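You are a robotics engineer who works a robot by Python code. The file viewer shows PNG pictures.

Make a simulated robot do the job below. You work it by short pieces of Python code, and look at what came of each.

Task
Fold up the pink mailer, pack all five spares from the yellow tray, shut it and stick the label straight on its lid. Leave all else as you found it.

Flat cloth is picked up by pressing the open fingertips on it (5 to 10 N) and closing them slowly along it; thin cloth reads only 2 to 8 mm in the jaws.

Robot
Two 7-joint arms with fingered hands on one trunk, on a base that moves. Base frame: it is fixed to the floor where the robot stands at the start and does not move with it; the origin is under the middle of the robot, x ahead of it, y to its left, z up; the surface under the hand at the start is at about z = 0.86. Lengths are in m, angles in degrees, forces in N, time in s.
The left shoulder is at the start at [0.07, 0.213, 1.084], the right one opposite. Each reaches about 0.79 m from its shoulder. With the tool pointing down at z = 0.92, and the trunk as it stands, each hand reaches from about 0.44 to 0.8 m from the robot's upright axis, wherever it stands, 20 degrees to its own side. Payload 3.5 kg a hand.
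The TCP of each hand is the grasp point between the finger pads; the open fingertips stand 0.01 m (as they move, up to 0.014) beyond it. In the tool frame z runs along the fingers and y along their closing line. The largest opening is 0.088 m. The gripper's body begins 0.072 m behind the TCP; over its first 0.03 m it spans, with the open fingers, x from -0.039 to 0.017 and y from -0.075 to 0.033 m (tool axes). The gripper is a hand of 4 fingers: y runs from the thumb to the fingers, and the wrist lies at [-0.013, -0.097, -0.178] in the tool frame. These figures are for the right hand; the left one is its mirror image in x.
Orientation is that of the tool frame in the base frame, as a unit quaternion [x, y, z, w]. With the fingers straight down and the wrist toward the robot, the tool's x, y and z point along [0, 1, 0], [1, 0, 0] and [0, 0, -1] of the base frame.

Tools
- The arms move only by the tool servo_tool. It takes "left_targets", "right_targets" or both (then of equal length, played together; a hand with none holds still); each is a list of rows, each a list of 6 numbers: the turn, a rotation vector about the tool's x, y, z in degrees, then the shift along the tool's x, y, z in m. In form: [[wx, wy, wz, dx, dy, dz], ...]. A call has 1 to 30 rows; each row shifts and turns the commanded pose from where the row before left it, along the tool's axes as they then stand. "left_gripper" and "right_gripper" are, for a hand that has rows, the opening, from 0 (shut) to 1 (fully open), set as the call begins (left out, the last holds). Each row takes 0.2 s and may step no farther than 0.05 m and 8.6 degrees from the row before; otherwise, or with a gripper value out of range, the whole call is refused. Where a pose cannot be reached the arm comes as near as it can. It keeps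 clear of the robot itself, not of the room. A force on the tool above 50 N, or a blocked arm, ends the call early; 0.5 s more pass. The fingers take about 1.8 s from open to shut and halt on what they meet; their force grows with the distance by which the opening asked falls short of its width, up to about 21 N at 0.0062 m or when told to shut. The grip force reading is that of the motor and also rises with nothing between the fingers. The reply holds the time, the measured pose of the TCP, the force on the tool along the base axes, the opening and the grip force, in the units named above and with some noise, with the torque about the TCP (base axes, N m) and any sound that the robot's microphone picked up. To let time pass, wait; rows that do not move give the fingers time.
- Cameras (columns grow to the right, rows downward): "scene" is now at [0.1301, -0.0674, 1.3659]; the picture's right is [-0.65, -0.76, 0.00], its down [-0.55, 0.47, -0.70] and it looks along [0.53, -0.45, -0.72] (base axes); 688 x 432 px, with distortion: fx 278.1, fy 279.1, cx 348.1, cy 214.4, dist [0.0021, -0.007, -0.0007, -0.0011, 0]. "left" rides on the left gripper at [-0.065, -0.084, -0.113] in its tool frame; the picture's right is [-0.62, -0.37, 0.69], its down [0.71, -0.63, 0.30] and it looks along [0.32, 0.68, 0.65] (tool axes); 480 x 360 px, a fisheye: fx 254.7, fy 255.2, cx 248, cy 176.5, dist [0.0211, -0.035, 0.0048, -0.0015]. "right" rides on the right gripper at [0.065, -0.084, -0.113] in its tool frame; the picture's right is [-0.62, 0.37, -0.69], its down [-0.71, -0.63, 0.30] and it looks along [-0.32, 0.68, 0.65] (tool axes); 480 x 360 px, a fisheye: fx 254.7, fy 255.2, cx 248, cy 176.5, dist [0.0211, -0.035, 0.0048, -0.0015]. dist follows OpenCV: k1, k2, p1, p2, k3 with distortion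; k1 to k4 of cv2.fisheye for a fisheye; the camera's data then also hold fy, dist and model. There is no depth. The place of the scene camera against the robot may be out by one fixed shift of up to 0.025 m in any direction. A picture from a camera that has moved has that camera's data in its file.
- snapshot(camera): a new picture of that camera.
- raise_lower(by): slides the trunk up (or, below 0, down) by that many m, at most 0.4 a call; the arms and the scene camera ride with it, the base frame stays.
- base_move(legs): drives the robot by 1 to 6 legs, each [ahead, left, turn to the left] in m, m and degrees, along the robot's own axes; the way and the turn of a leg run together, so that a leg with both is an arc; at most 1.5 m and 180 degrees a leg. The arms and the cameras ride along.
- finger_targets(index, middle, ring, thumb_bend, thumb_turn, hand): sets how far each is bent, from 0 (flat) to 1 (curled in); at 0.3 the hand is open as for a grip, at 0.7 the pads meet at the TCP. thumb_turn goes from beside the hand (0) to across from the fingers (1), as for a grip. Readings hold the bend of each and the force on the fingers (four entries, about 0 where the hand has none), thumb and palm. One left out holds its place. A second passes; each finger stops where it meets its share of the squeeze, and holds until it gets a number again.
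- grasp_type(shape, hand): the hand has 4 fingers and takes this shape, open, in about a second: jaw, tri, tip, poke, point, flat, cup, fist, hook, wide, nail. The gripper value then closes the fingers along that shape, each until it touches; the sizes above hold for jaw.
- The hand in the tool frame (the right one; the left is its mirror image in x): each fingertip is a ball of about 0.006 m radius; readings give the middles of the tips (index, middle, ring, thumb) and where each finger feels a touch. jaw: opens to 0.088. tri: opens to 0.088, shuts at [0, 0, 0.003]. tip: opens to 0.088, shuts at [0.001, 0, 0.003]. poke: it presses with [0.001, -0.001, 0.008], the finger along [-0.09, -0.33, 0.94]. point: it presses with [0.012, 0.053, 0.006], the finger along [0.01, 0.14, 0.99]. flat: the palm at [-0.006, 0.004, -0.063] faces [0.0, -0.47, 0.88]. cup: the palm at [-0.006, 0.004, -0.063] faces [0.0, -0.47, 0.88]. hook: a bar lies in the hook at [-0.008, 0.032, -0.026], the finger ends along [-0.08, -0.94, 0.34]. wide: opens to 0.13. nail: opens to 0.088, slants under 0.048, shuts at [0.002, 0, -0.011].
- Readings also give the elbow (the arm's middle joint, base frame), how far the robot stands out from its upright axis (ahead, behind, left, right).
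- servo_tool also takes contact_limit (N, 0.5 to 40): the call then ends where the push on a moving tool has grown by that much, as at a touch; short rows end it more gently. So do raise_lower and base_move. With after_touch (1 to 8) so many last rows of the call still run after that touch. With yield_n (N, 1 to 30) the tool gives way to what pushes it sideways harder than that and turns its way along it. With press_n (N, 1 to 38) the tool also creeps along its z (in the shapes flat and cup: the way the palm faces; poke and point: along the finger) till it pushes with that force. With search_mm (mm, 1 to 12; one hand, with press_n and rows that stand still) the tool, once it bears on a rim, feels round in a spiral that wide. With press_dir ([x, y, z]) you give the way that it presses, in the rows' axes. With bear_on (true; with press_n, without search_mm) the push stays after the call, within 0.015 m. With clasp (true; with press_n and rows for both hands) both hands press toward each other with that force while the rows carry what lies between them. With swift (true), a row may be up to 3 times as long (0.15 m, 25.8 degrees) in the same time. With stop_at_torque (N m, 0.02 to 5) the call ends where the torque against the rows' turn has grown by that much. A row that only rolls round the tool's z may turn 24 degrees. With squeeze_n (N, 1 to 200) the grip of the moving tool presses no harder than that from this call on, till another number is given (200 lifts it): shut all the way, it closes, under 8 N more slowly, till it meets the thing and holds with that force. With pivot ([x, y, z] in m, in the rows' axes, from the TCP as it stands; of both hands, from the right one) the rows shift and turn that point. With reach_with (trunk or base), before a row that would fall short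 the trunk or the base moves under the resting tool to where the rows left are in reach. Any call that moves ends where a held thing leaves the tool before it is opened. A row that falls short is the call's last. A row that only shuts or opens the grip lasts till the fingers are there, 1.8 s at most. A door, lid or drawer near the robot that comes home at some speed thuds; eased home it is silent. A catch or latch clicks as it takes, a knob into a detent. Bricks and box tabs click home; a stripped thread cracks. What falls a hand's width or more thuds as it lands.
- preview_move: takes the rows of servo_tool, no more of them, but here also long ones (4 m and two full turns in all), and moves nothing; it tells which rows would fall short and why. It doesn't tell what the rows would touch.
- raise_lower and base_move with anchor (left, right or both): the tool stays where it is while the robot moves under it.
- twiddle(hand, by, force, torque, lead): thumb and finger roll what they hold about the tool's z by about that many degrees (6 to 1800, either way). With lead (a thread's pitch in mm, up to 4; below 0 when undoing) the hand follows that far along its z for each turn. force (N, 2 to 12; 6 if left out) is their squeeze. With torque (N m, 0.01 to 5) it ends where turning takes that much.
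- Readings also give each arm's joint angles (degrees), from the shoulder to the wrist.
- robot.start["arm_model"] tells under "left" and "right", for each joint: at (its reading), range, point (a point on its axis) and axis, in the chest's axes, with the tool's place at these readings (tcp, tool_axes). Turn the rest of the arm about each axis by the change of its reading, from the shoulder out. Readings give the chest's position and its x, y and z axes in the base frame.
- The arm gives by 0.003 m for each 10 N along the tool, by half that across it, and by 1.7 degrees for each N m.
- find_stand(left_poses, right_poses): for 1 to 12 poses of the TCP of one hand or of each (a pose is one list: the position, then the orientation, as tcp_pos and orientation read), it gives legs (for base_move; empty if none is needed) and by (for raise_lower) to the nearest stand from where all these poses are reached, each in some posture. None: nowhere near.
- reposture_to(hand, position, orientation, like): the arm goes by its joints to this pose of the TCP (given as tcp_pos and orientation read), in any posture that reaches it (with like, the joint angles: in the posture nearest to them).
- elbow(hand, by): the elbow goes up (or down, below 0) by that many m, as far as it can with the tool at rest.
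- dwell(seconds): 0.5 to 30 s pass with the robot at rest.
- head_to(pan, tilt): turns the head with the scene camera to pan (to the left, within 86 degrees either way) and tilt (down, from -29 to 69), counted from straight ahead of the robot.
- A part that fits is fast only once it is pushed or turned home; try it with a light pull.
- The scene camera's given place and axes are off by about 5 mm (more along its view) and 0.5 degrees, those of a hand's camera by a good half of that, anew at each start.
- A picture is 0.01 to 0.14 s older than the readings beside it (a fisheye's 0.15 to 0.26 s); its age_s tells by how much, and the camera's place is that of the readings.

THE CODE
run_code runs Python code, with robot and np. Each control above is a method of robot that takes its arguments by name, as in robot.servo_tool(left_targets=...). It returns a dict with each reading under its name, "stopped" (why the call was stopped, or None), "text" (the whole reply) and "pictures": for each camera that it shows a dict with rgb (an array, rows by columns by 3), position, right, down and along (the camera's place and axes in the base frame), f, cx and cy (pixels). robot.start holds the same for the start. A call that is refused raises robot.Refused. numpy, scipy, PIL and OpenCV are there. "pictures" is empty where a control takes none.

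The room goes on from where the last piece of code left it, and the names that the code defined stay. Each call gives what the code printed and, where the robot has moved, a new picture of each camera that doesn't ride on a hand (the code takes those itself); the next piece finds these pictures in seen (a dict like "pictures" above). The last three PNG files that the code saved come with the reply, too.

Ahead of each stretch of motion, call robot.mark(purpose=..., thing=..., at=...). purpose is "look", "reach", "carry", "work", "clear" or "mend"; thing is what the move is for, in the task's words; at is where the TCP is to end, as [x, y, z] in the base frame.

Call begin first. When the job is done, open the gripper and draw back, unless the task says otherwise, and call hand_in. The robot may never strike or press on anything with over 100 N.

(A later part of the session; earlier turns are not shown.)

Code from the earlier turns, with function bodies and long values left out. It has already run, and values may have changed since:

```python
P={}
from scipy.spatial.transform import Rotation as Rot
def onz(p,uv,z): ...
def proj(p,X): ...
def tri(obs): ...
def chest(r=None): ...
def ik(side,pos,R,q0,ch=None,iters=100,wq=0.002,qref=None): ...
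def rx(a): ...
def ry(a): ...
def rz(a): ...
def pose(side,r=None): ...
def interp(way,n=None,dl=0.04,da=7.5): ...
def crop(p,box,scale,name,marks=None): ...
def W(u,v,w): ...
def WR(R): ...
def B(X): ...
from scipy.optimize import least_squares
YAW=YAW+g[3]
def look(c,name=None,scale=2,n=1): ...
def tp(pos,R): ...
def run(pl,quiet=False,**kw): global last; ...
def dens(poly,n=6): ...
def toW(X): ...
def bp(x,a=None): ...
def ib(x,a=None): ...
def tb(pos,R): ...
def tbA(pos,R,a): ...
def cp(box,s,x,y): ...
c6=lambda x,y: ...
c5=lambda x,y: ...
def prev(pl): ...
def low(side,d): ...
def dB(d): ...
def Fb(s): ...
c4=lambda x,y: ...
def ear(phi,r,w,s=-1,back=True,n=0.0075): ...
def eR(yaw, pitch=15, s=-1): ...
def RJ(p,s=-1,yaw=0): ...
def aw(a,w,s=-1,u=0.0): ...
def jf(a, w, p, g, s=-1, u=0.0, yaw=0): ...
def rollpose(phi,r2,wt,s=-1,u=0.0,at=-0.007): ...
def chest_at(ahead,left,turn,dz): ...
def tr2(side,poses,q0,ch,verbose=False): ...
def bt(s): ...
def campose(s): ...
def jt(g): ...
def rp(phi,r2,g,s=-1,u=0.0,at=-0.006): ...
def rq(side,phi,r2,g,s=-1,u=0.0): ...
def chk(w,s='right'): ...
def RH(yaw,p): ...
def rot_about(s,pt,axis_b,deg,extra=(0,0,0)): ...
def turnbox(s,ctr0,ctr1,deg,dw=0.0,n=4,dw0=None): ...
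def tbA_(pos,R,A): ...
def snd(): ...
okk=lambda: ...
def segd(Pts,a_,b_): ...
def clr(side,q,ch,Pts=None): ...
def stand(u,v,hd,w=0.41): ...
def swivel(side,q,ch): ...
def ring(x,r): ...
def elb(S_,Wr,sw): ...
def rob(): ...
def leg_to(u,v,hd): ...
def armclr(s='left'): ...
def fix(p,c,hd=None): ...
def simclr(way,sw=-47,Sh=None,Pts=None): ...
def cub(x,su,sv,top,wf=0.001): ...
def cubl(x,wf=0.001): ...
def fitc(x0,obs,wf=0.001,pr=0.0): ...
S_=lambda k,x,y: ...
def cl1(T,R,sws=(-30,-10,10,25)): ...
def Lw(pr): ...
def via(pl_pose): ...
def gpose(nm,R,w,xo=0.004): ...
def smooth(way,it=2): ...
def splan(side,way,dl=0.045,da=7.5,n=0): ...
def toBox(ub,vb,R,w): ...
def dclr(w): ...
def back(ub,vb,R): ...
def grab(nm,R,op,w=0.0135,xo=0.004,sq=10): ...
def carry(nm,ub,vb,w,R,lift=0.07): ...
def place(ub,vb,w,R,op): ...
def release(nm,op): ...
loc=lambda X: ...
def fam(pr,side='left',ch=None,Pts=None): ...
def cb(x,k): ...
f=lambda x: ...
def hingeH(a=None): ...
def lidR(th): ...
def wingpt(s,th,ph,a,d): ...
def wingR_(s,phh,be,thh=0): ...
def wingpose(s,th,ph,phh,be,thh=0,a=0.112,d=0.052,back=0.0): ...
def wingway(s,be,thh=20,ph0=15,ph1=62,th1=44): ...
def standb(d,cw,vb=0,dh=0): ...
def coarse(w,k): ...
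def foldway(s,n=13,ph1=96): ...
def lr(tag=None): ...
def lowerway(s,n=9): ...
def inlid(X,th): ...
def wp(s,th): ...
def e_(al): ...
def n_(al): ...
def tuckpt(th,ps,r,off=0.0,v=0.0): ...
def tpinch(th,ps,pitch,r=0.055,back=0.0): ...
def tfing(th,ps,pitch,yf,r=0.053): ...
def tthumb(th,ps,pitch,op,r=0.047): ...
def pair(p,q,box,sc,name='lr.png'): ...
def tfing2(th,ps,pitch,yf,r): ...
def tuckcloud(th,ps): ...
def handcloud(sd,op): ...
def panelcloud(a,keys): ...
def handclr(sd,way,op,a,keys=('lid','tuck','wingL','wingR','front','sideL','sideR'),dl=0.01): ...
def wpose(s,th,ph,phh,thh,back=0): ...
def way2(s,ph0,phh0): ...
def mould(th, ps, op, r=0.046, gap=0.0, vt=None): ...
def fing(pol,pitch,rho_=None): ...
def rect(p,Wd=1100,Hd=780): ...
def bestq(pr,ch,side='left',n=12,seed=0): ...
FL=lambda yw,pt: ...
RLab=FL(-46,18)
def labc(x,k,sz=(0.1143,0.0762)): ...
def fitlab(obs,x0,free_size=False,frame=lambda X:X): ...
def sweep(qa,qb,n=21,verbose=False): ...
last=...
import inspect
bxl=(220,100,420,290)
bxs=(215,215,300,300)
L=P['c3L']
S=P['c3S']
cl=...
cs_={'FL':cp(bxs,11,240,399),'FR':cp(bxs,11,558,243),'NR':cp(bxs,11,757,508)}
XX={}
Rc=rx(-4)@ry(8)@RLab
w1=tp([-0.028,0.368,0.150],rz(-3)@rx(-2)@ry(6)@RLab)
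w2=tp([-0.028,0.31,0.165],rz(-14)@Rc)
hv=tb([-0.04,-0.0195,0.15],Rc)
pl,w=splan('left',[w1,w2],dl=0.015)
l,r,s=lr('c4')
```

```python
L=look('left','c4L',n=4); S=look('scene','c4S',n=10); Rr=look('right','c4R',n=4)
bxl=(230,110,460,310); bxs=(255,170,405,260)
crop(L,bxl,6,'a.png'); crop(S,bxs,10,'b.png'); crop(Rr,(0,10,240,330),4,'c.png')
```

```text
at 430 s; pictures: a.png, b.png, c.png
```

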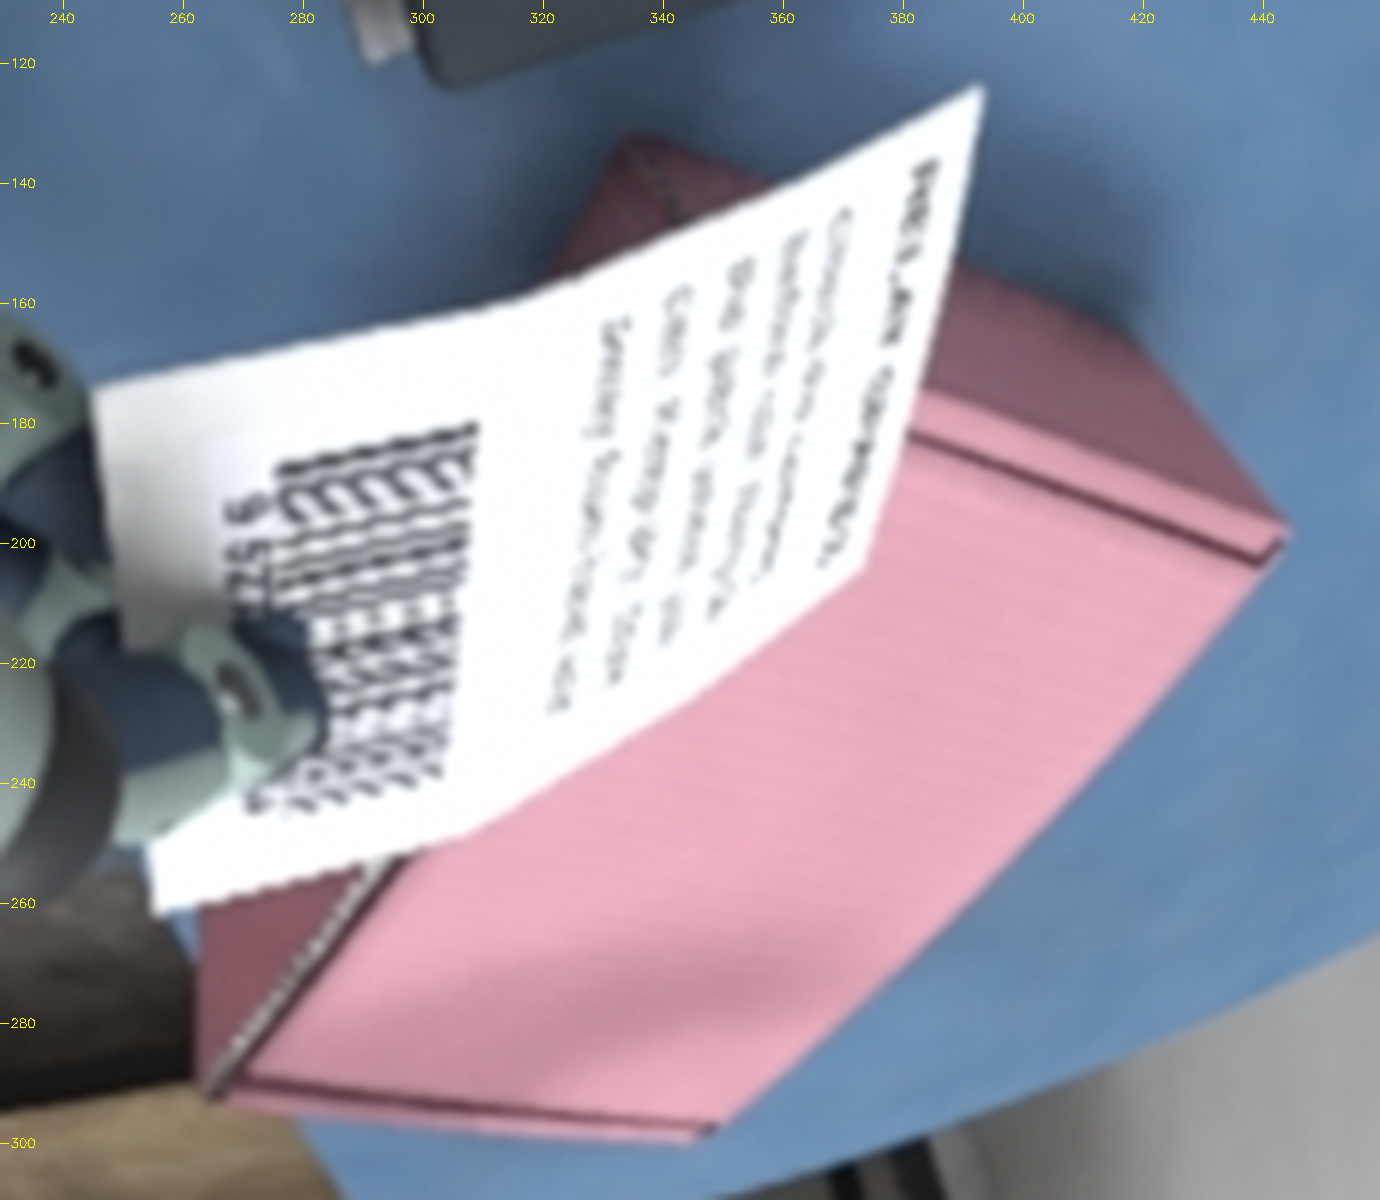

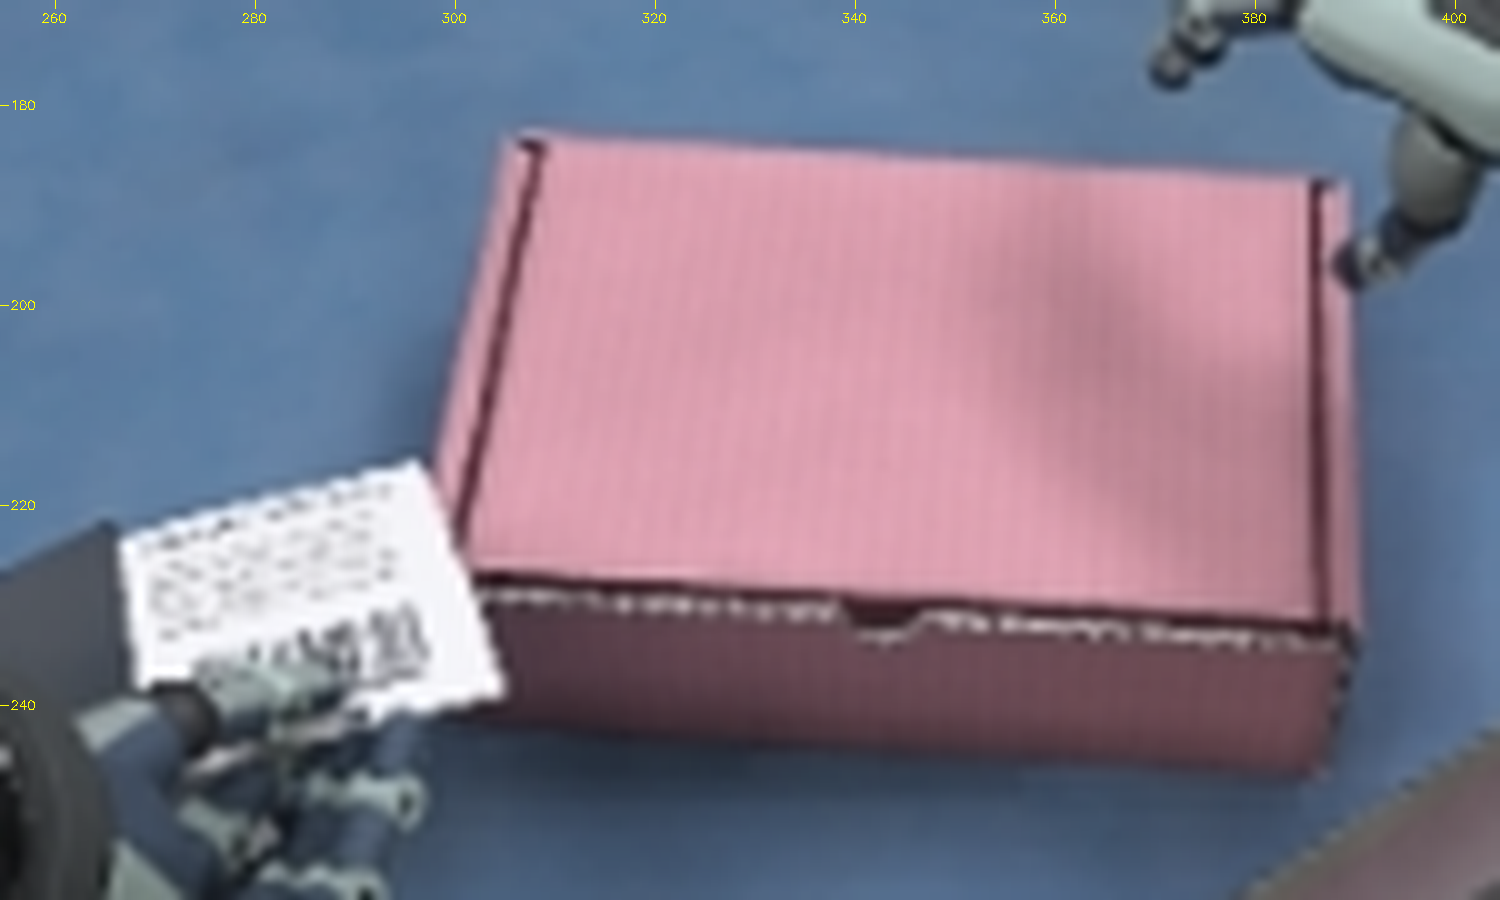

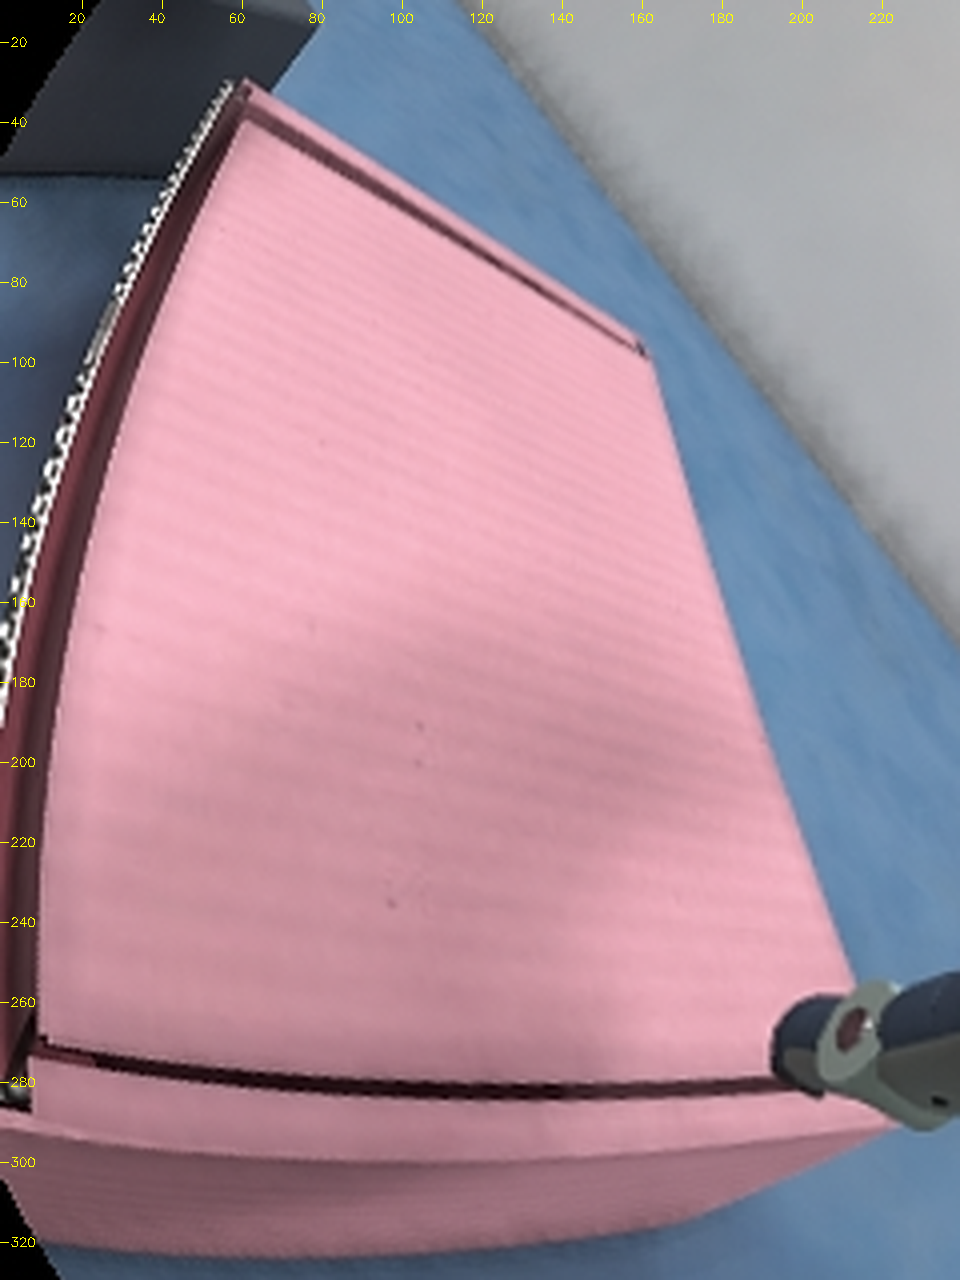

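```python
bxr=(0,10,240,330)
lidobs={'BL':[(L,cp(bxl,6,1258,569)),(S,cp(bxs,10,546,150)),(Rr,cp(bxr,4,643,358))],
 'BR':[(L,cp(bxl,6,722,1124)),(S,cp(bxs,10,1309,190))],
 'FR':[(L,cp(bxl,6,246,1074)),(S,cp(bxs,10,1314,619)),(Rr,cp(bxr,4,40,1034))],
 'FL':[(S,cp(bxs,10,466,568)),(Rr,cp(bxr,4,246,120))]}
for k,o in lidobs.items():
    X,res=tri(o); print(k,ib(B(X)).round(4),res,[ib(B(onz(p,uv,W(0,0,0.0725)[2])[0])).round(4)[:2] for p,uv in o])
cl={'FL':cp(bxl,6,985,83),'FR':cp(bxl,6,865,568),'NR':cp(bxl,6,153,916),'NL':cp(bxl,6,90,388),'ML':cp(bxl,6,520,300),'MR':cp(bxl,6,470,835)}
cs_={'FL':cp(bxs,10,117,539),'FR':cp(bxs,10,419,459),'NR':cp(bxs,10,508,696)}
for k in cs_:
    X,res=tri([(L,cl[k]),(S,cs_[k])]); XX[k]=X; print(k,B(X),res)
def labpts(x,nseg=3,sz=(0.1143,0.0762)):
    # x: pos of near-edge middle (3), rotvec (3), hinge angles; returns left & right edge polylines in the frame of x
    R=Rot.from_rotvec(x[3:6]).as_matrix(); p=np.array(x[:3]); mids=[p.copy()]; a=0
    for i in range(nseg):
        if i>0: a+=x[5+i]
        p=p+R@np.array([np.cos(a),0,-np.sin(a)])*sz[0]/nseg; mids.append(p.copy())
    mids=np.array(mids); y=R[:,1]*sz[1]/2
    return mids+y,mids-y
def key(x,k,nseg=3):
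    Lf,Rt=labpts(x,nseg); e=Lf if k[1]=='L' else Rt
    return e[{'N':0,'M':1,'F':-1}[k[0]]]
def fitbent(obs,x0,nseg=3,frame=lambda X:X):
    f=lambda x:np.concatenate([(proj(p,toW(frame(key(x,k,nseg))))[0]-uv)*wt for p,k,uv,wt in obs])
    s=least_squares(f,x0,x_scale=[.001]*3+[.02]*(len(x0)-3)); print(s.x[:3].round(4),np.degrees(s.x[3:]).round(1),'res',s.fun.round(1)); return s.x
obs=[(L,k,cl[k],0.3 if k[0]=='M' else 1) for k in cl]+[(S,k,cs_[k],1) for k in cs_]
xb=fitbent(obs,np.array([-0.04,0.31,0.167,0,0.2,-0.25,0.3,0.1]))
Lf,Rt=labpts(xb); print(Lf,Rt)
crop(L,bxl,6,'a.png',marks=[toW(dens(np.vstack([Lf,Rt[::-1],Lf[:1]])))] if False else [np.array([toW(q) for q in np.vstack([Lf,Rt[::-1],Lf[:1]])])])
```

```text
BL [0.0786 0.1158 0.0743] [array([ 0.8, -0.4]), array([0.5, 0.3]), array([ 0.1, -0.4])] [array([0.0802, 0.1139]), array([0.0815, 0.1179]), array([0.0808, 0.1187])]
BR [ 0.0756 -0.1134  0.0771] [array([0.2, 0.1]), array([0. , 0.1])] [array([ 0.0821, -0.121 ]), array([ 0.0805, -0.1139])]
FR [-0.0763 -0.1145  0.072 ] [array([0.9, 0.1]), array([0.7, 0.5]), array([-0.5, -3.1])] [array([-0.0781, -0.1139]), array([-0.0751, -0.1127]), array([-0.0762, -0.1161])]
FL [-0.0726  0.1166  0.0696] [array([0. , 0.3]), array([ 0.7, -0.1])] [array([-0.0736,  0.1162]), array([-0.0738,  0.1087])]
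FL [0.0719 0.3188 0.1272] [array([0.7, 0.4]), array([0. , 0.2])]
FR [0.0518 0.2451 0.1241] [array([1. , 0.5]), array([0.1, 0.4])]
NR [-0.0485  0.2721  0.1669] [array([-0.1, -0.1]), array([ 0., -0.])]
[-0.0371  0.3092  0.1684] [  3.2  11.4 -16.3   8.9  17.3] res [ 0.4  0.  -0.1  0.1  0.5 -0.  -0.4 -0.   0.2 -0.1 -0.2 -0.   0.5  0.3  0.4  0.7 -0.4 -0.2]
[[-0.0263  0.3457  0.1694]
 [ 0.0096  0.3353  0.1617]
 [ 0.0439  0.3255  0.1483]
 [ 0.0729  0.3176  0.1249]] [[-0.0479  0.2726  0.1674]
 [-0.012   0.2623  0.1596]
 [ 0.0223  0.2525  0.1462]
 [ 0.0513  0.2446  0.1228]]
at 430 s; pictures: a.png
```

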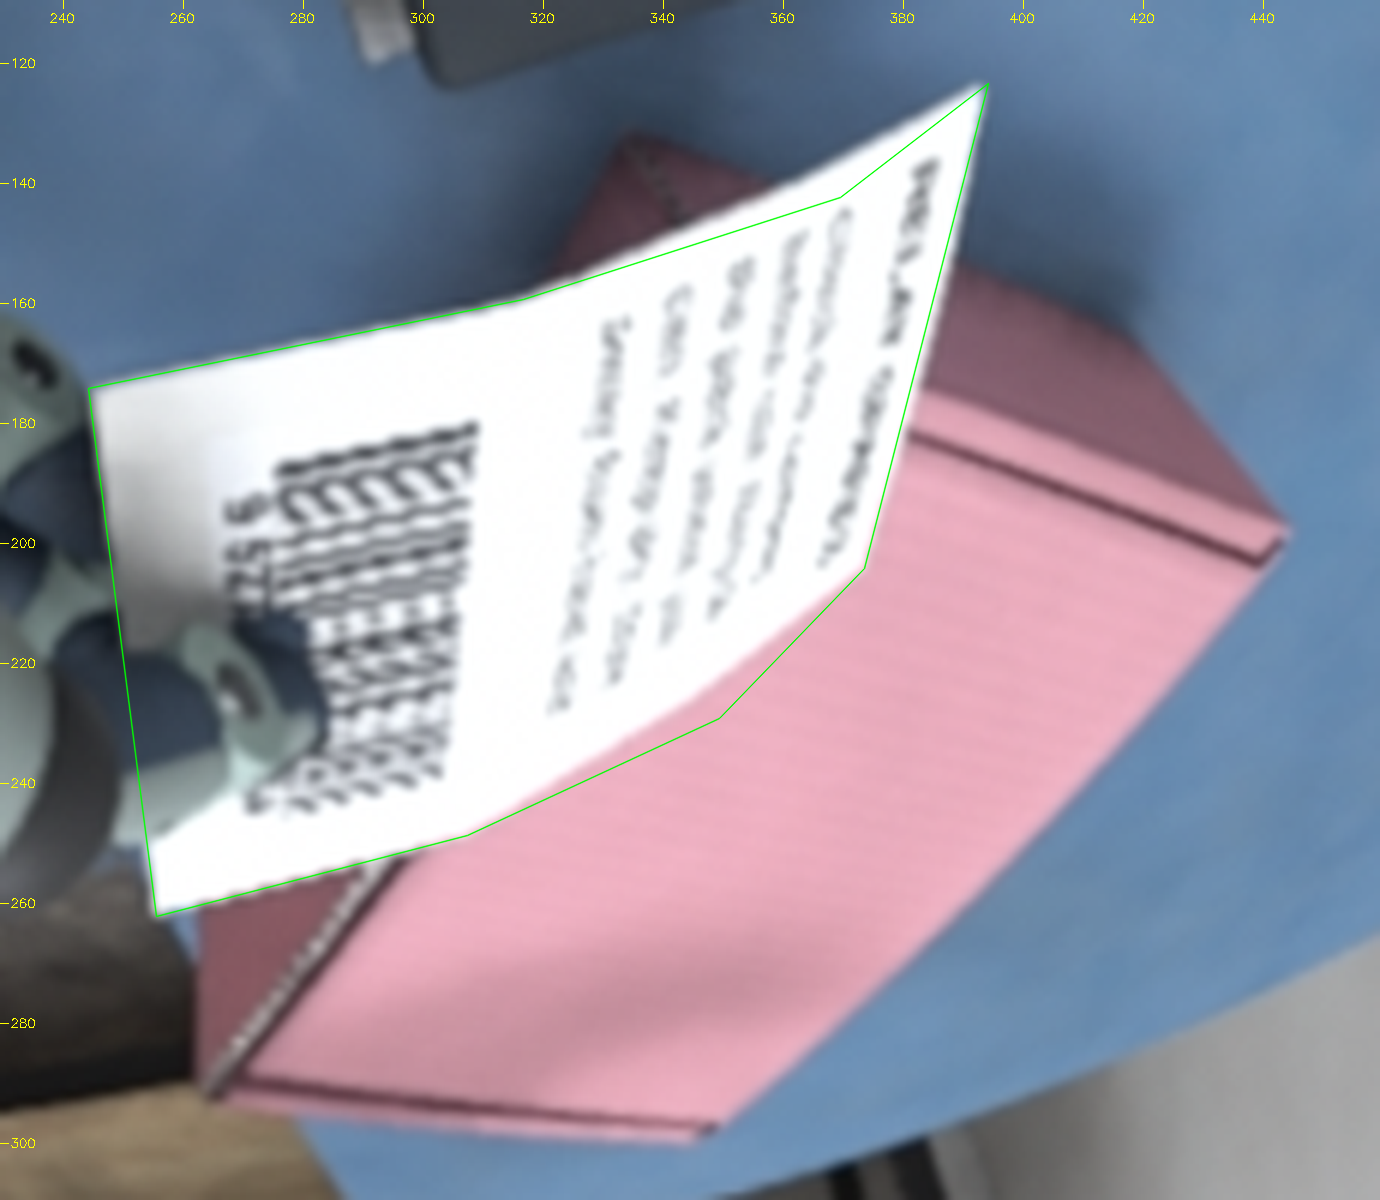

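```python
def key(x,k,nseg=3):
    Lf,Rt=labpts(x,nseg); e=Lf if k[1]=='L' else Rt
    return e[{'N':0,'M':1,'K':2,'F':-1}[k[0]]]
obs2=obs+[(L,'KR',cp(bxl,6,697,700),0.4),(L,'KL',cp(bxl,6,810,174),0.3)]
xb=fitbent(obs2,np.r_[xb[:6],0.33,0.08])
Lf,Rt=labpts(xb); print(Lf,Rt)
def outline(x,frame=lambda X:X):
    Lf,Rt=labpts(x); q=np.vstack([Lf,Rt[::-1],Lf[:1]]); q=np.vstack([np.linspace(q[i],q[i+1],6) for i in range(len(q)-1)])
    return np.array([toW(frame(a)) for a in q])
crop(L,bxl,5,'a.png',marks=[outline(xb)])
def inhand(x):
    p,R=pose('left'); Rn=WR(Rot.from_rotvec(x[3:6]).as_matrix()); return R.T@(toW(x[:3])-p),R.T@Rn
HP,HR=inhand(xb); print(HP,HR)
print('TCP in label frame',HR.T@(-HP))
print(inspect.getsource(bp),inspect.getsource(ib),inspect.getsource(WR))
```

```text
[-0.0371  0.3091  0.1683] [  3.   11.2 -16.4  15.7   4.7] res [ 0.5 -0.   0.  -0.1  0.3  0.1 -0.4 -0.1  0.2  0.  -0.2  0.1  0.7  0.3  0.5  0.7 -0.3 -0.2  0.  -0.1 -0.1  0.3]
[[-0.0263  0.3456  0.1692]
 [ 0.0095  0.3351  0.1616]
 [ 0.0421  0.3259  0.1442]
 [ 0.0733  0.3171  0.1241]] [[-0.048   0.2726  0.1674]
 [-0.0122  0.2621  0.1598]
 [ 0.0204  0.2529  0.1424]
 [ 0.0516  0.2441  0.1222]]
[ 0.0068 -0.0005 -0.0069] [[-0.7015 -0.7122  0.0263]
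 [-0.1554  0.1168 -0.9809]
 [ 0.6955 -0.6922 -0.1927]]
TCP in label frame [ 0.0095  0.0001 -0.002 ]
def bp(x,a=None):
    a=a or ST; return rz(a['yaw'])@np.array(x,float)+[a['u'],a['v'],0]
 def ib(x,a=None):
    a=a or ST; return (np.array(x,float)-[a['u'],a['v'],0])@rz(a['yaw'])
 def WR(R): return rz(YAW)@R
at 430 s; pictures: a.png
```

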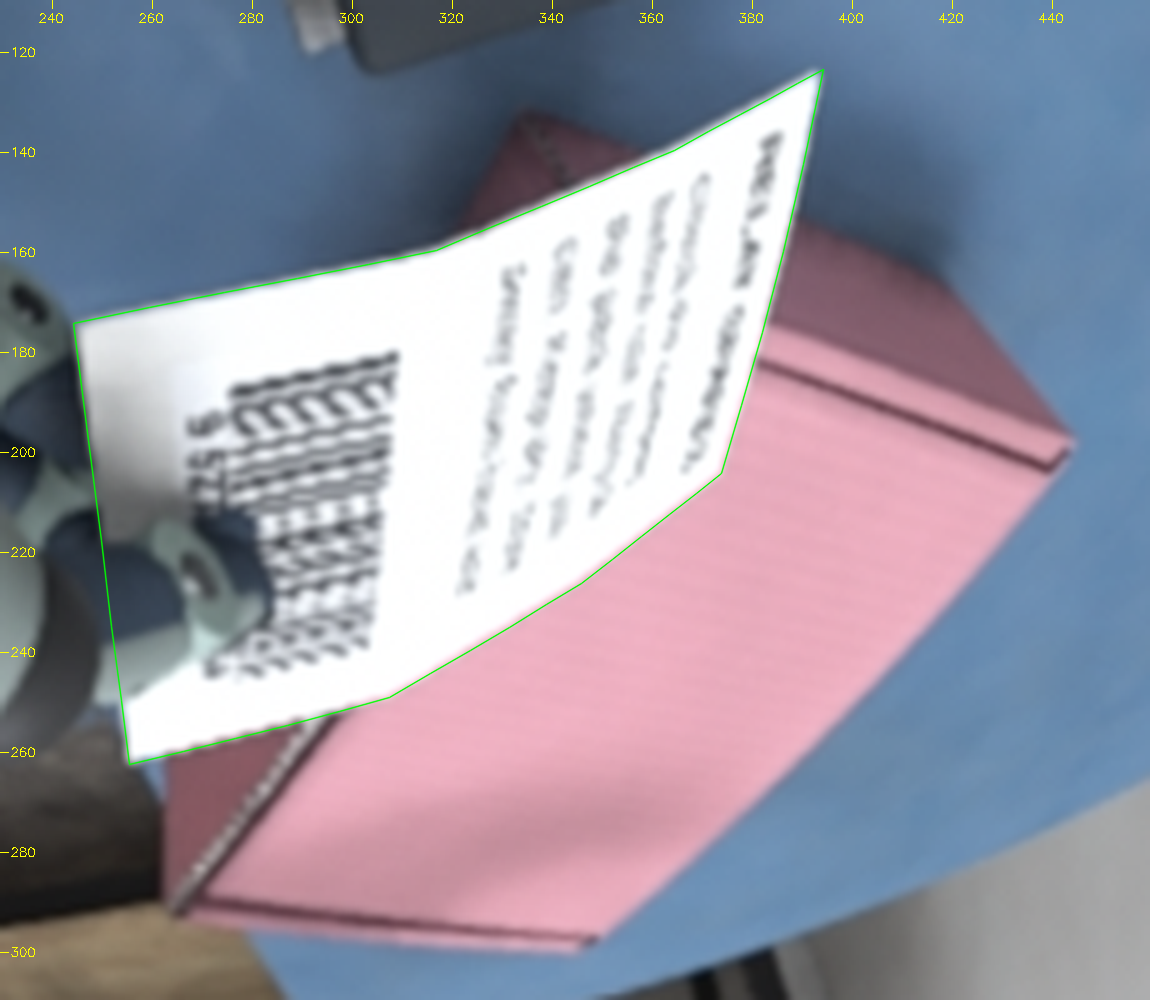

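```python
LIDW=0.0725; LC=np.array([0.003,0.0012]); LY=-0.3; SEG=0.1143/3
TG=np.array([LC[0],LC[1]-0.0195])
def labpose(angs,hfar,du=0,dv=0,dyaw=0):
    # TCP pose that puts far edge at target, hfar over lid, with segment slopes angs (near, mid, far)
    a=np.radians(angs); Ry=rz(LY+dyaw)
    far=np.r_[TG+[du,dv],LIDW+hfar]+Ry@[0.1143/2,0,0]
    near=far-Ry@np.array([np.cos(a).sum(),0,-np.sin(a).sum()])*SEG
    pn,Rn=tb(near,Ry@ry(angs[0]))
    R=Rn@HR.T; return pn-R@HP,R
def droop(th): return [th,th+15.7*np.cos(np.radians(th+17))/np.cos(np.radians(28)),th+20.4*np.cos(np.radians(th+17))/np.cos(np.radians(28))]
def cloudB(sd,pr,op): 
    H=handcloud(sd,op); return np.array([ib(B(q)) for q in pr[0]+H[:,:3]@pr[1].T]),H[:,3]
for ang in ([14,14,0],[16,14,0],[18,13,0],[20,12,0],[22,10,0]):
    pr=labpose(ang,0); X,r_=cloudB('left',pr,0); on=(X[:,0]>-0.095)&(abs(X[:,1])<0.14)
    print(ang,'tcp',ib(B(pr[0])),'clear over lid',(X[on,2]-r_[on]-LIDW).round(3),'off',(X[~on,2]-r_[~on]).round(3))
layP=labpose([19,14,0],0); XL,rL=cloudB('left',layP,0)
for yaw in (50,65,80):
  for pit in (62,75,85):
    pr=tb([0.041,TG[1],0.081],RH(yaw,pit)); XR,rR=cloudB('right',pr,0)
    D=np.linalg.norm(XL[:,None]-XR[None],axis=2)-rL[:,None]-rR[None]
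    q,e,ea=ik('right',pr[0],pr[1],last['right_joint angles'])
    print(yaw,pit,D.min().round(3),np.unravel_index(D.argmin(),D.shape),q.round(),round(e,4),round(ea,1))
```

```text
[14, 14, 0] tcp [-0.0432 -0.018   0.0867] clear over lid [ 0.    -0.004 -0.004  0.002  0.003 -0.001 -0.002  0.006  0.002  0.001  0.012  0.029  0.042  0.053  0.026  0.052  0.08   0.105] off [0.078 0.08  0.116 0.104 0.131 0.159 0.122 0.148 0.199]
[16, 14, 0] tcp [-0.043  -0.018   0.0877] clear over lid [ 0.001 -0.002 -0.002  0.005  0.004  0.001  0.001  0.008  0.007  0.004  0.004  0.013  0.03   0.043  0.055  0.028  0.054  0.083  0.105] off [0.083 0.119 0.107 0.134 0.162 0.126 0.152 0.203]
[18, 13, 0] tcp [-0.0429 -0.018   0.088 ] clear over lid [ 0.001 -0.001 -0.001  0.007  0.005  0.002  0.002  0.01   0.008  0.005  0.006  0.013  0.031  0.044  0.056  0.03   0.056  0.084  0.049  0.105] off [0.086 0.11  0.136 0.164 0.129 0.154 0.206]
[20, 12, 0] tcp [-0.0428 -0.018   0.0883] clear over lid [ 0.002 -0.001  0.     0.009  0.005  0.003  0.004  0.012  0.009  0.007  0.007  0.013  0.031  0.045  0.057  0.032  0.058  0.086  0.051  0.094  0.105] off [0.088 0.112 0.138 0.131 0.156 0.209]
[22, 10, 0] tcp [-0.0428 -0.018   0.088 ] clear over lid [ 0.001 -0.     0.001  0.01   0.005  0.004  0.005  0.014  0.009  0.008  0.009  0.013  0.031  0.045  0.057  0.033  0.058  0.086  0.052  0.067  0.095  0.085
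  0.104] off [0.09  0.114 0.134 0.21 ]
50 62 0.043 (np.int64(12), np.int64(14)) [ 87.   9.  28.  52. -29.  -1. -56.] 0.0 0.0
50 75 0.047 (np.int64(12), np.int64(14)) [ 92.   4.  26.  50. -16. -10. -50.] 0.0 0.0
50 85 0.045 (np.int64(24), np.int64(26)) [ 92.  -2.  23.  41.  -9. -22. -45.] 0.0 0.0
65 62 0.054 (np.int64(12), np.int64(14)) [ 74.   8.  47.  26. -27. -34. -69.] 0.0001 0.0
65 75 0.056 (np.int64(12), np.int64(14)) [ 81.   3.  35.  26. -19. -36. -62.] 0.0001 0.0
65 85 0.058 (np.int64(12), np.int64(14)) [ 80.  -4.  36.  14.  -4. -46. -67.] 0.0008 0.2
80 62 0.063 (np.int64(12), np.int64(1)) [  71.    3.   70.   11.   -0.  -58. -103.] 0.0147 3.9
80 75 0.063 (np.int64(12), np.int64(13)) [ 76.  -1.  54.  11.  -0. -55. -93.] 0.0131 3.4
80 85 0.063 (np.int64(12), np.int64(13)) [ 79.  -4.  42.  11.  -0. -55. -85.] 0.0147 3.9
at 430 s; pictures: none, as the robot has not moved
```

```python
preP=labpose(droop(15),0.012); midP=labpose(droop(13),0.04,dv=0.04)
pl,w=splan('left',[midP,preP],dl=0.022)
for p_,R_ in interp(w,dl=0.022):
    x=np.r_[B(p_+R_@HP),Rot.from_matrix(rz(-YAW)@R_@HR).as_rotvec(),xb[6:]]; Lf,Rt=labpts(x); print(ib(Rt[-1]),ib(Lf[-1]))
if prev(pl):
    robot.mark(purpose='carry',thing='label',at=[float(x) for x in preP[0]])
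    run(pl); armclr(); print(ib(B(preP[0])),ib(B(pose('left')[0])))
L=look('left','c5L',n=4); S=look('scene','c5S',n=10); Rr=look('right','c5R',n=4)
def predx(h=None):
    p_,R_=pose('left'); return np.r_[B(p_+R_@HP),Rot.from_matrix(rz(-YAW)@R_@HR).as_rotvec(),xb[6:] if h is None else h]
def rectb(c,sz,w,yaw=0):
    q=np.array([np.r_[c,w]+rz(yaw)@[a*sz[0]/2,b*sz[1]/2,0] for a,b in ((1,1),(1,-1),(-1,-1),(-1,1),(1,1))]); q=np.vstack([np.linspace(q[i],q[i+1],12) for i in range(4)])
    return np.array([toW(bp(a)) for a in q])
mk=lambda:[outline(predx()),rectb(LC,(0.155,0.2305),LIDW,LY),rectb(TG,(0.1143,0.0762),LIDW,LY)]
bxl=(180,0,480,320); bxs=(285,170,405,260); bxr=(0,0,260,330)
crop(L,bxl,4,'a.png',marks=mk()); crop(S,bxs,10,'b.png',marks=mk()); crop(Rr,bxr,4,'c.png',marks=mk())
```

```text
[-0.0593  0.1027  0.1209] [-0.0855  0.1742  0.1226]
[-0.0417  0.0857  0.1196] [-0.0644  0.1585  0.1211]
[-0.0245  0.0688  0.1183] [-0.0434  0.1426  0.1196]
[-0.0074  0.0519  0.117 ] [-0.0227  0.1266  0.1181]
[0.009  0.0348 0.1154] [-0.0025  0.1102  0.1163]
[0.025  0.0175 0.1134] [0.0171 0.0933 0.114 ]
[ 0.0401 -0.0003  0.1107] [0.0358 0.0758 0.1111]
[ 0.053  -0.0191  0.106 ] [0.0518 0.0571 0.1061]
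[ 0.0596 -0.0386  0.0965] [0.06   0.0376 0.0965]
[ 0.0594 -0.0567  0.0837] [0.0598 0.0195 0.0837]
10 rows: ['every row is in reach']
t 432.3 stopped: None
  left tcpB [-0.0021  0.1105  0.1286] F_B [-0.5  0.4 -0.7] w 0.0002 ff [4.4, 2.1, 0.0, 0.0, 6.8, 0.1] q [ 89  20  77  76  44  -7 105]
     tips [[0.0033, 0.1104, 0.1236], [-0.0114, 0.1089, 0.1255], [-0.024, 0.1077, 0.1336], [-0.0004, 0.1073, 0.1325]]
  right tcpB [-0.0004  0.0022  0.1279] F_B [ 0.2 -0.3 -0.2] w 0.0616 ff [0.1, 0.1, 0.0, 0.1, 0.0, 0.1] q [ 98  20  23  66 -32  -4 -58]
     tips [[0.0315, 0.0134, 0.1413], [0.0333, -0.0009, 0.1417], [0.0362, -0.0147, 0.1446], [-0.031, -0.0032, 0.1083]]
  ! left joints allow a turn about the tool's z of: [140.0, -140.0]
  ! stops so far: 1, the hardest at 52 N
rob [ -0.483   0.479 -36.303] chest w 0.41 elbow [-0.024  0.502  0.395] swivel -70 clear [0.136 0.145 0.273 0.282]
[-0.0323 -0.018   0.1307] [-0.0333 -0.0175  0.1286]
at 432 s; pictures: scene, a.png, b.png, c.png
```

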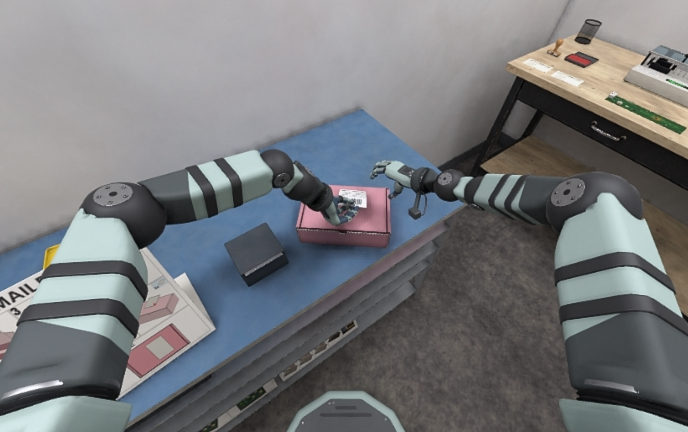

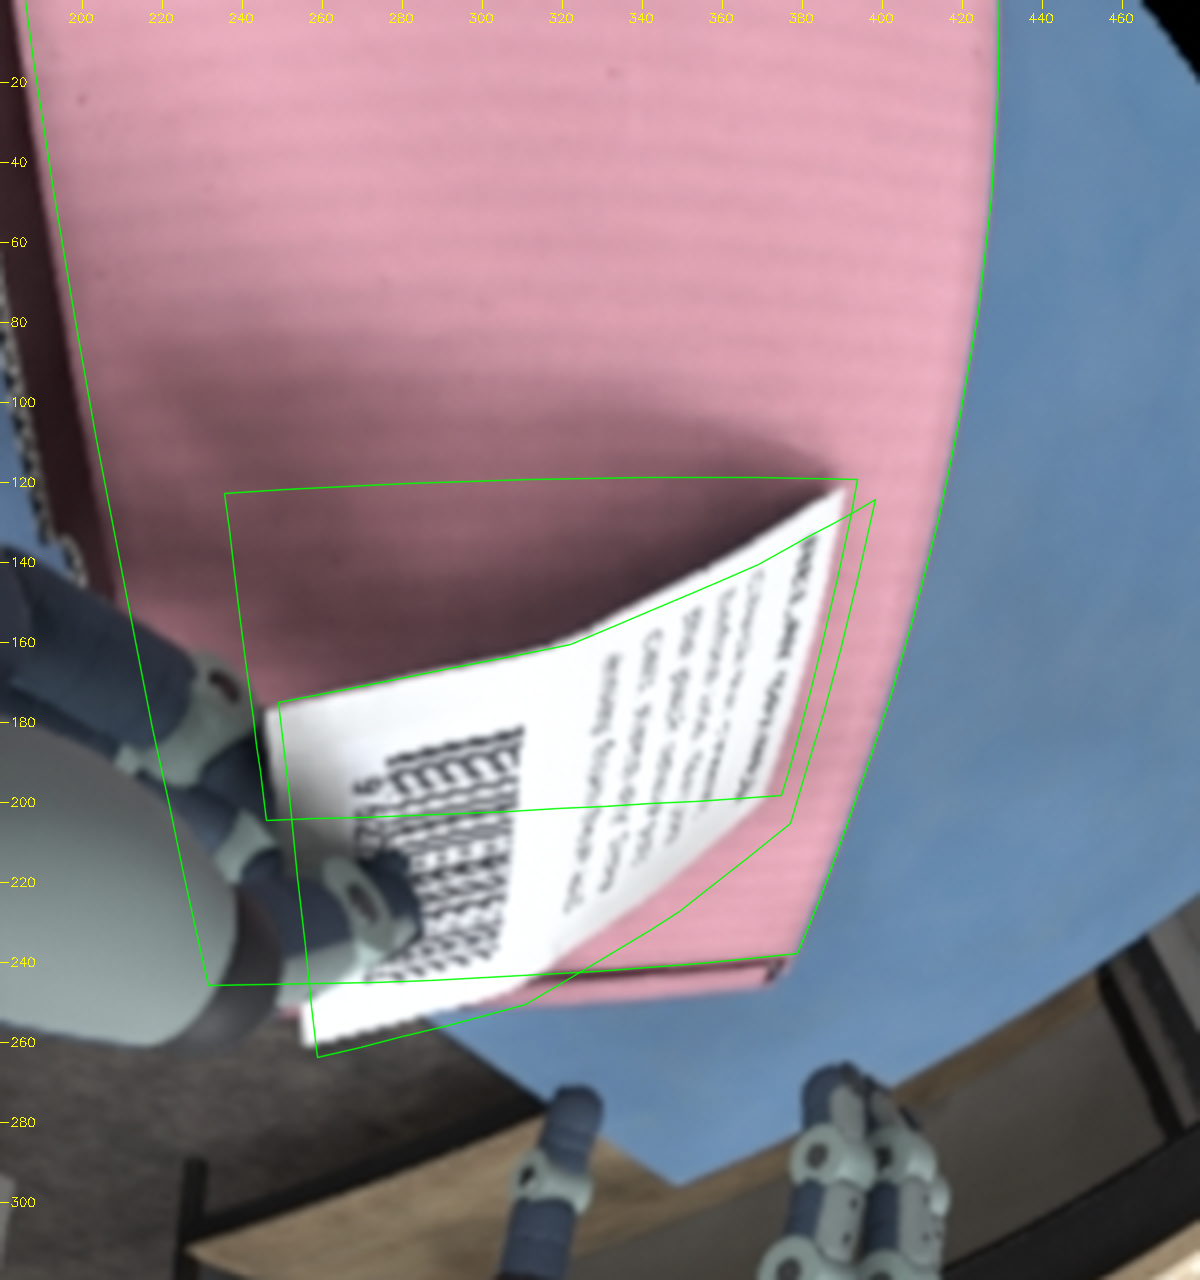

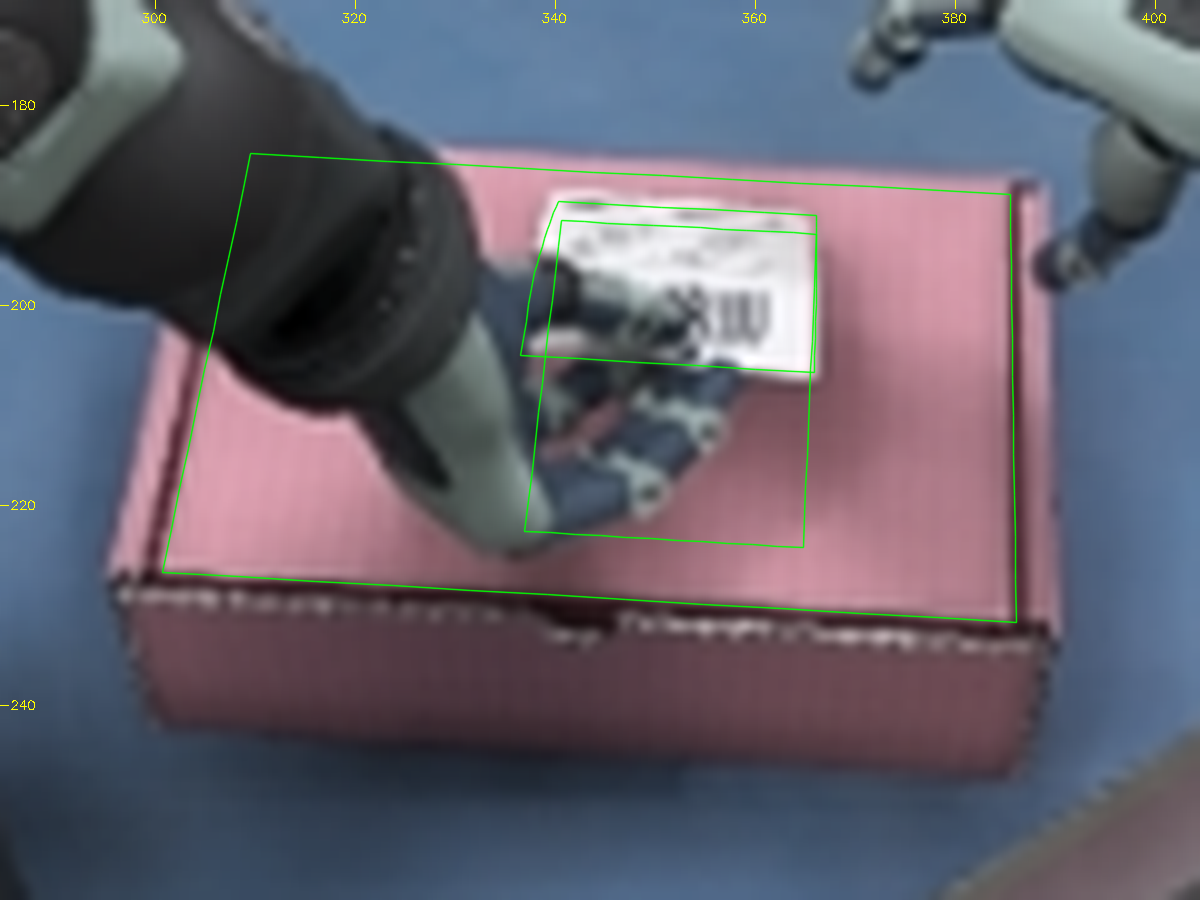

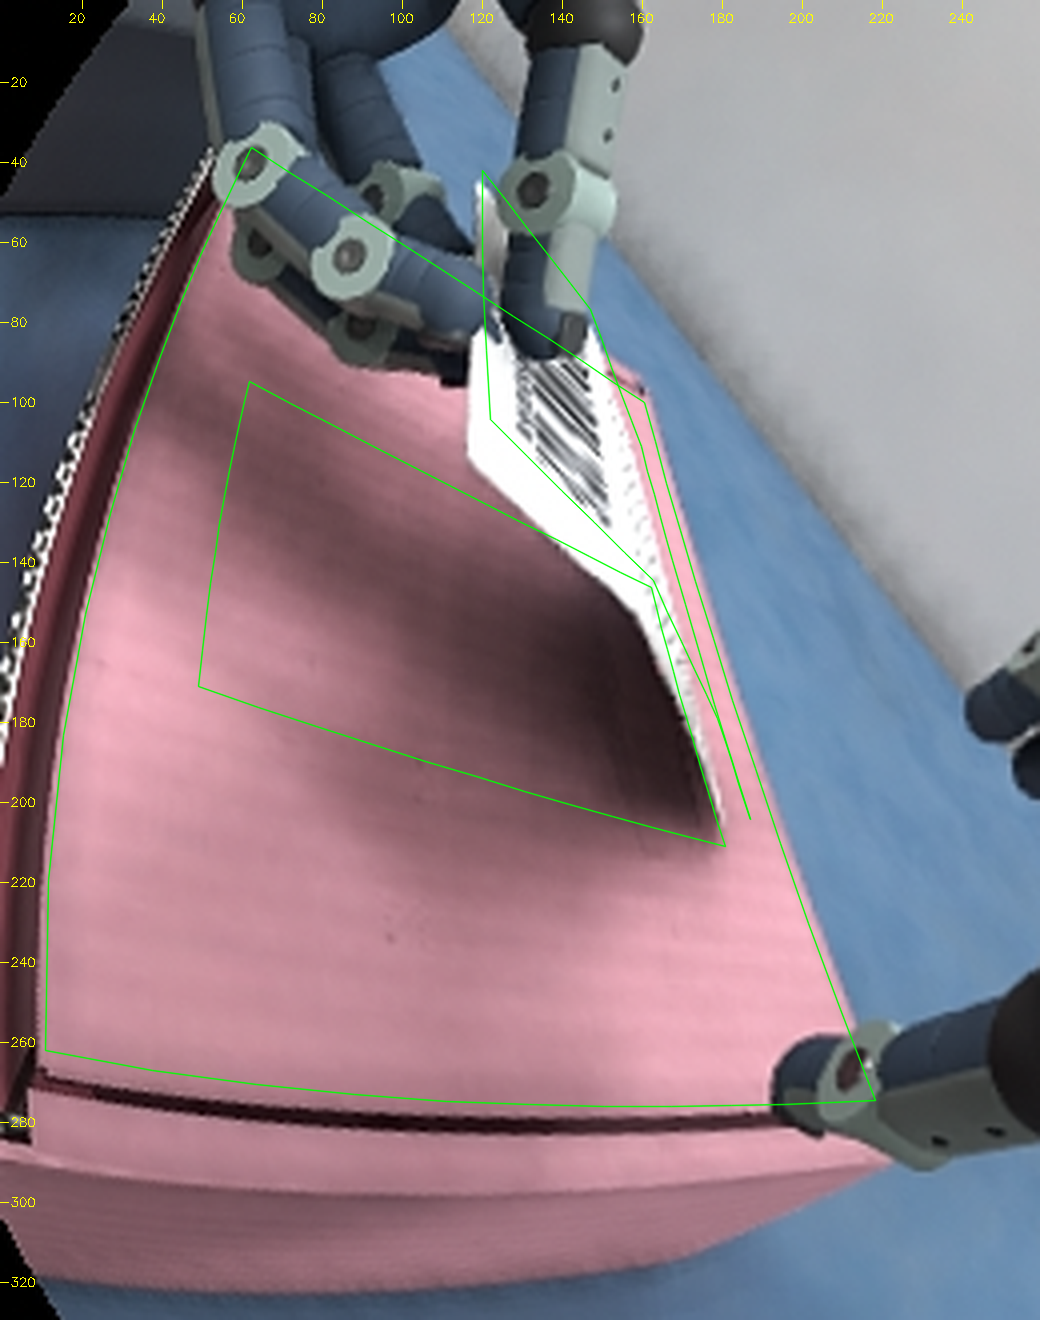

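```python
def fresh(n=6):
    global last
    rs=[robot.snapshot(camera='left') for i in range(n)]
    r=dict(rs[-1])
    if 'left_tcp_pos' not in r: print('no readings',list(r.keys())); return
    for sd in ('left','right'):
        r[sd+'_tcp_pos']=np.mean([q[sd+'_tcp_pos'] for q in rs],0)
        r[sd+'_orientation']=Rot.from_quat([q[sd+'_orientation'] for q in rs]).mean().as_quat()
    last=r
fresh(); print(ib(B(pose('left')[0])))
obs=[(L,'FL',cp(bxl,4,846,485),1),(L,'FR',cp(bxl,4,770,799),1),(L,'NR',cp(bxl,4,304,1046),1),(L,'NL',cp(bxl,4,264,710),1),(L,'ML',cp(bxl,4,560,648),0.3),(L,'MR',cp(bxl,4,512,995),0.3),
(S,'FL',cp(bxs,10,553,190),1),(S,'FR',cp(bxs,10,812,204),1),(S,'NR',cp(bxs,10,820,380),1),
(Rr,'NL',cp(bxr,4,477,180),0.4),(Rr,'NR',cp(bxr,4,467,460),0.4),(Rr,'MR',cp(bxr,4,637,617),0.4),(Rr,'FR',cp(bxr,4,724,832),0.4)]
x5=fitbent(obs,predx())
def rep(x):
    Lf,Rt=labpts(x); A=np.array([ib(q) for q in Lf]); Bq=np.array([ib(q) for q in Rt]); print(A,Bq)
    d=A[-1]-Bq[-1]; print('yaw',-np.degrees(np.arctan2(d[0],d[1])).round(2),'roll',np.degrees(np.arcsin(d[2]/0.0762)).round(2),'far mid',(A[-1]+Bq[-1])/2,'target',TG+[0.05715,0])
rep(x5)
xo=fitbent(obs[:9],predx()); rep(xo)
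print(inhand(x5),HP)
```

```text
no readings ['stopped', 'text', 'taken', 'pictures']
[-0.0333 -0.0175  0.1286]
[-0.0117  0.1151  0.13  ] [  7.1  13.1 -38.7  20.4   0. ] res [ 1.   0.5  0.3  0.6  1.9 -0.4 -0.2  0.3 -0.6  0.1  0.3 -0.3  0.2  2.8 -0.   3.2  0.2  0.7 -1.  -0.4 -0.5 -0.8 -0.6 -1.4 -0.3 -0.2]
[[-0.0439  0.018   0.1315]
 [-0.007   0.0186  0.122 ]
 [ 0.0243  0.0197  0.1003]
 [ 0.0556  0.0208  0.0786]] [[-0.0433 -0.0581  0.1285]
 [-0.0064 -0.0575  0.1191]
 [ 0.0249 -0.0564  0.0974]
 [ 0.0562 -0.0554  0.0756]]
yaw 0.41 roll 2.25 far mid [ 0.0559 -0.0173  0.0771] target [ 0.0602 -0.0183]
[-0.0107  0.1166  0.1318] [  7.2  12.7 -39.1  16.5   9.8] res [ 1.4 -0.1 -0.2  0.8  1.   0.2 -0.6 -0.1 -0.3  0.1  0.2 -0.  -0.2  2.6 -0.4  3.2 -0.4  0.4]
[[-0.0438  0.0197  0.1334]
 [-0.0068  0.0201  0.1242]
 [ 0.026   0.0209  0.1048]
 [ 0.055   0.0219  0.0801]] [[-0.0438 -0.0564  0.1302]
 [-0.0069 -0.0561  0.1209]
 [ 0.0259 -0.0553  0.1016]
 [ 0.055  -0.0542  0.0769]]
yaw -0.04 roll 2.43 far mid [ 0.055  -0.0162  0.0785] target [ 0.0602 -0.0183]
(array([ 0.0091,  0.0026, -0.0051]), array([[-0.7164, -0.6957,  0.0526],
       [-0.1588,  0.0892, -0.9833],
       [ 0.6793, -0.7128, -0.1744]])) [ 0.0068 -0.0005 -0.0069]
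at 432 s; pictures: none, as the robot has not moved
```

```python
r_=robot.snapshot(camera='left'); print(r_['text'][:600]); print({k:v for k,v in r_['pictures']['left'].items() if k!='rgb'})
L=look('left','c6L',n=4); S=look('scene','c6S',n=10); Rr=look('right','c6R',n=4)
mk=lambda:[outline(x5),rectb(LC,(0.155,0.2305),LIDW,LY)]
crop(L,bxl,4,'a.png',marks=mk()); crop(S,bxs,10,'b.png',marks=mk()); crop(Rr,bxr,4,'c.png',marks=mk())
```

```text
taken
{'position': array([ 0.6223, -0.3408,  1.0967]), 'right': array([ 0.5297, -0.8469, -0.0459]), 'down': array([-0.6603, -0.4457,  0.6044]), 'along': array([-0.5323, -0.2899, -0.7953]), 'f': 254.7, 'cx': 248.0, 'cy': 176.5, 'fy': 255.2, 'dist': array([ 0.0211, -0.035 ,  0.0048, -0.0015]), 'model': 'fisheye', 'age_s': 0.218}
at 432 s; pictures: a.png, b.png, c.png
```

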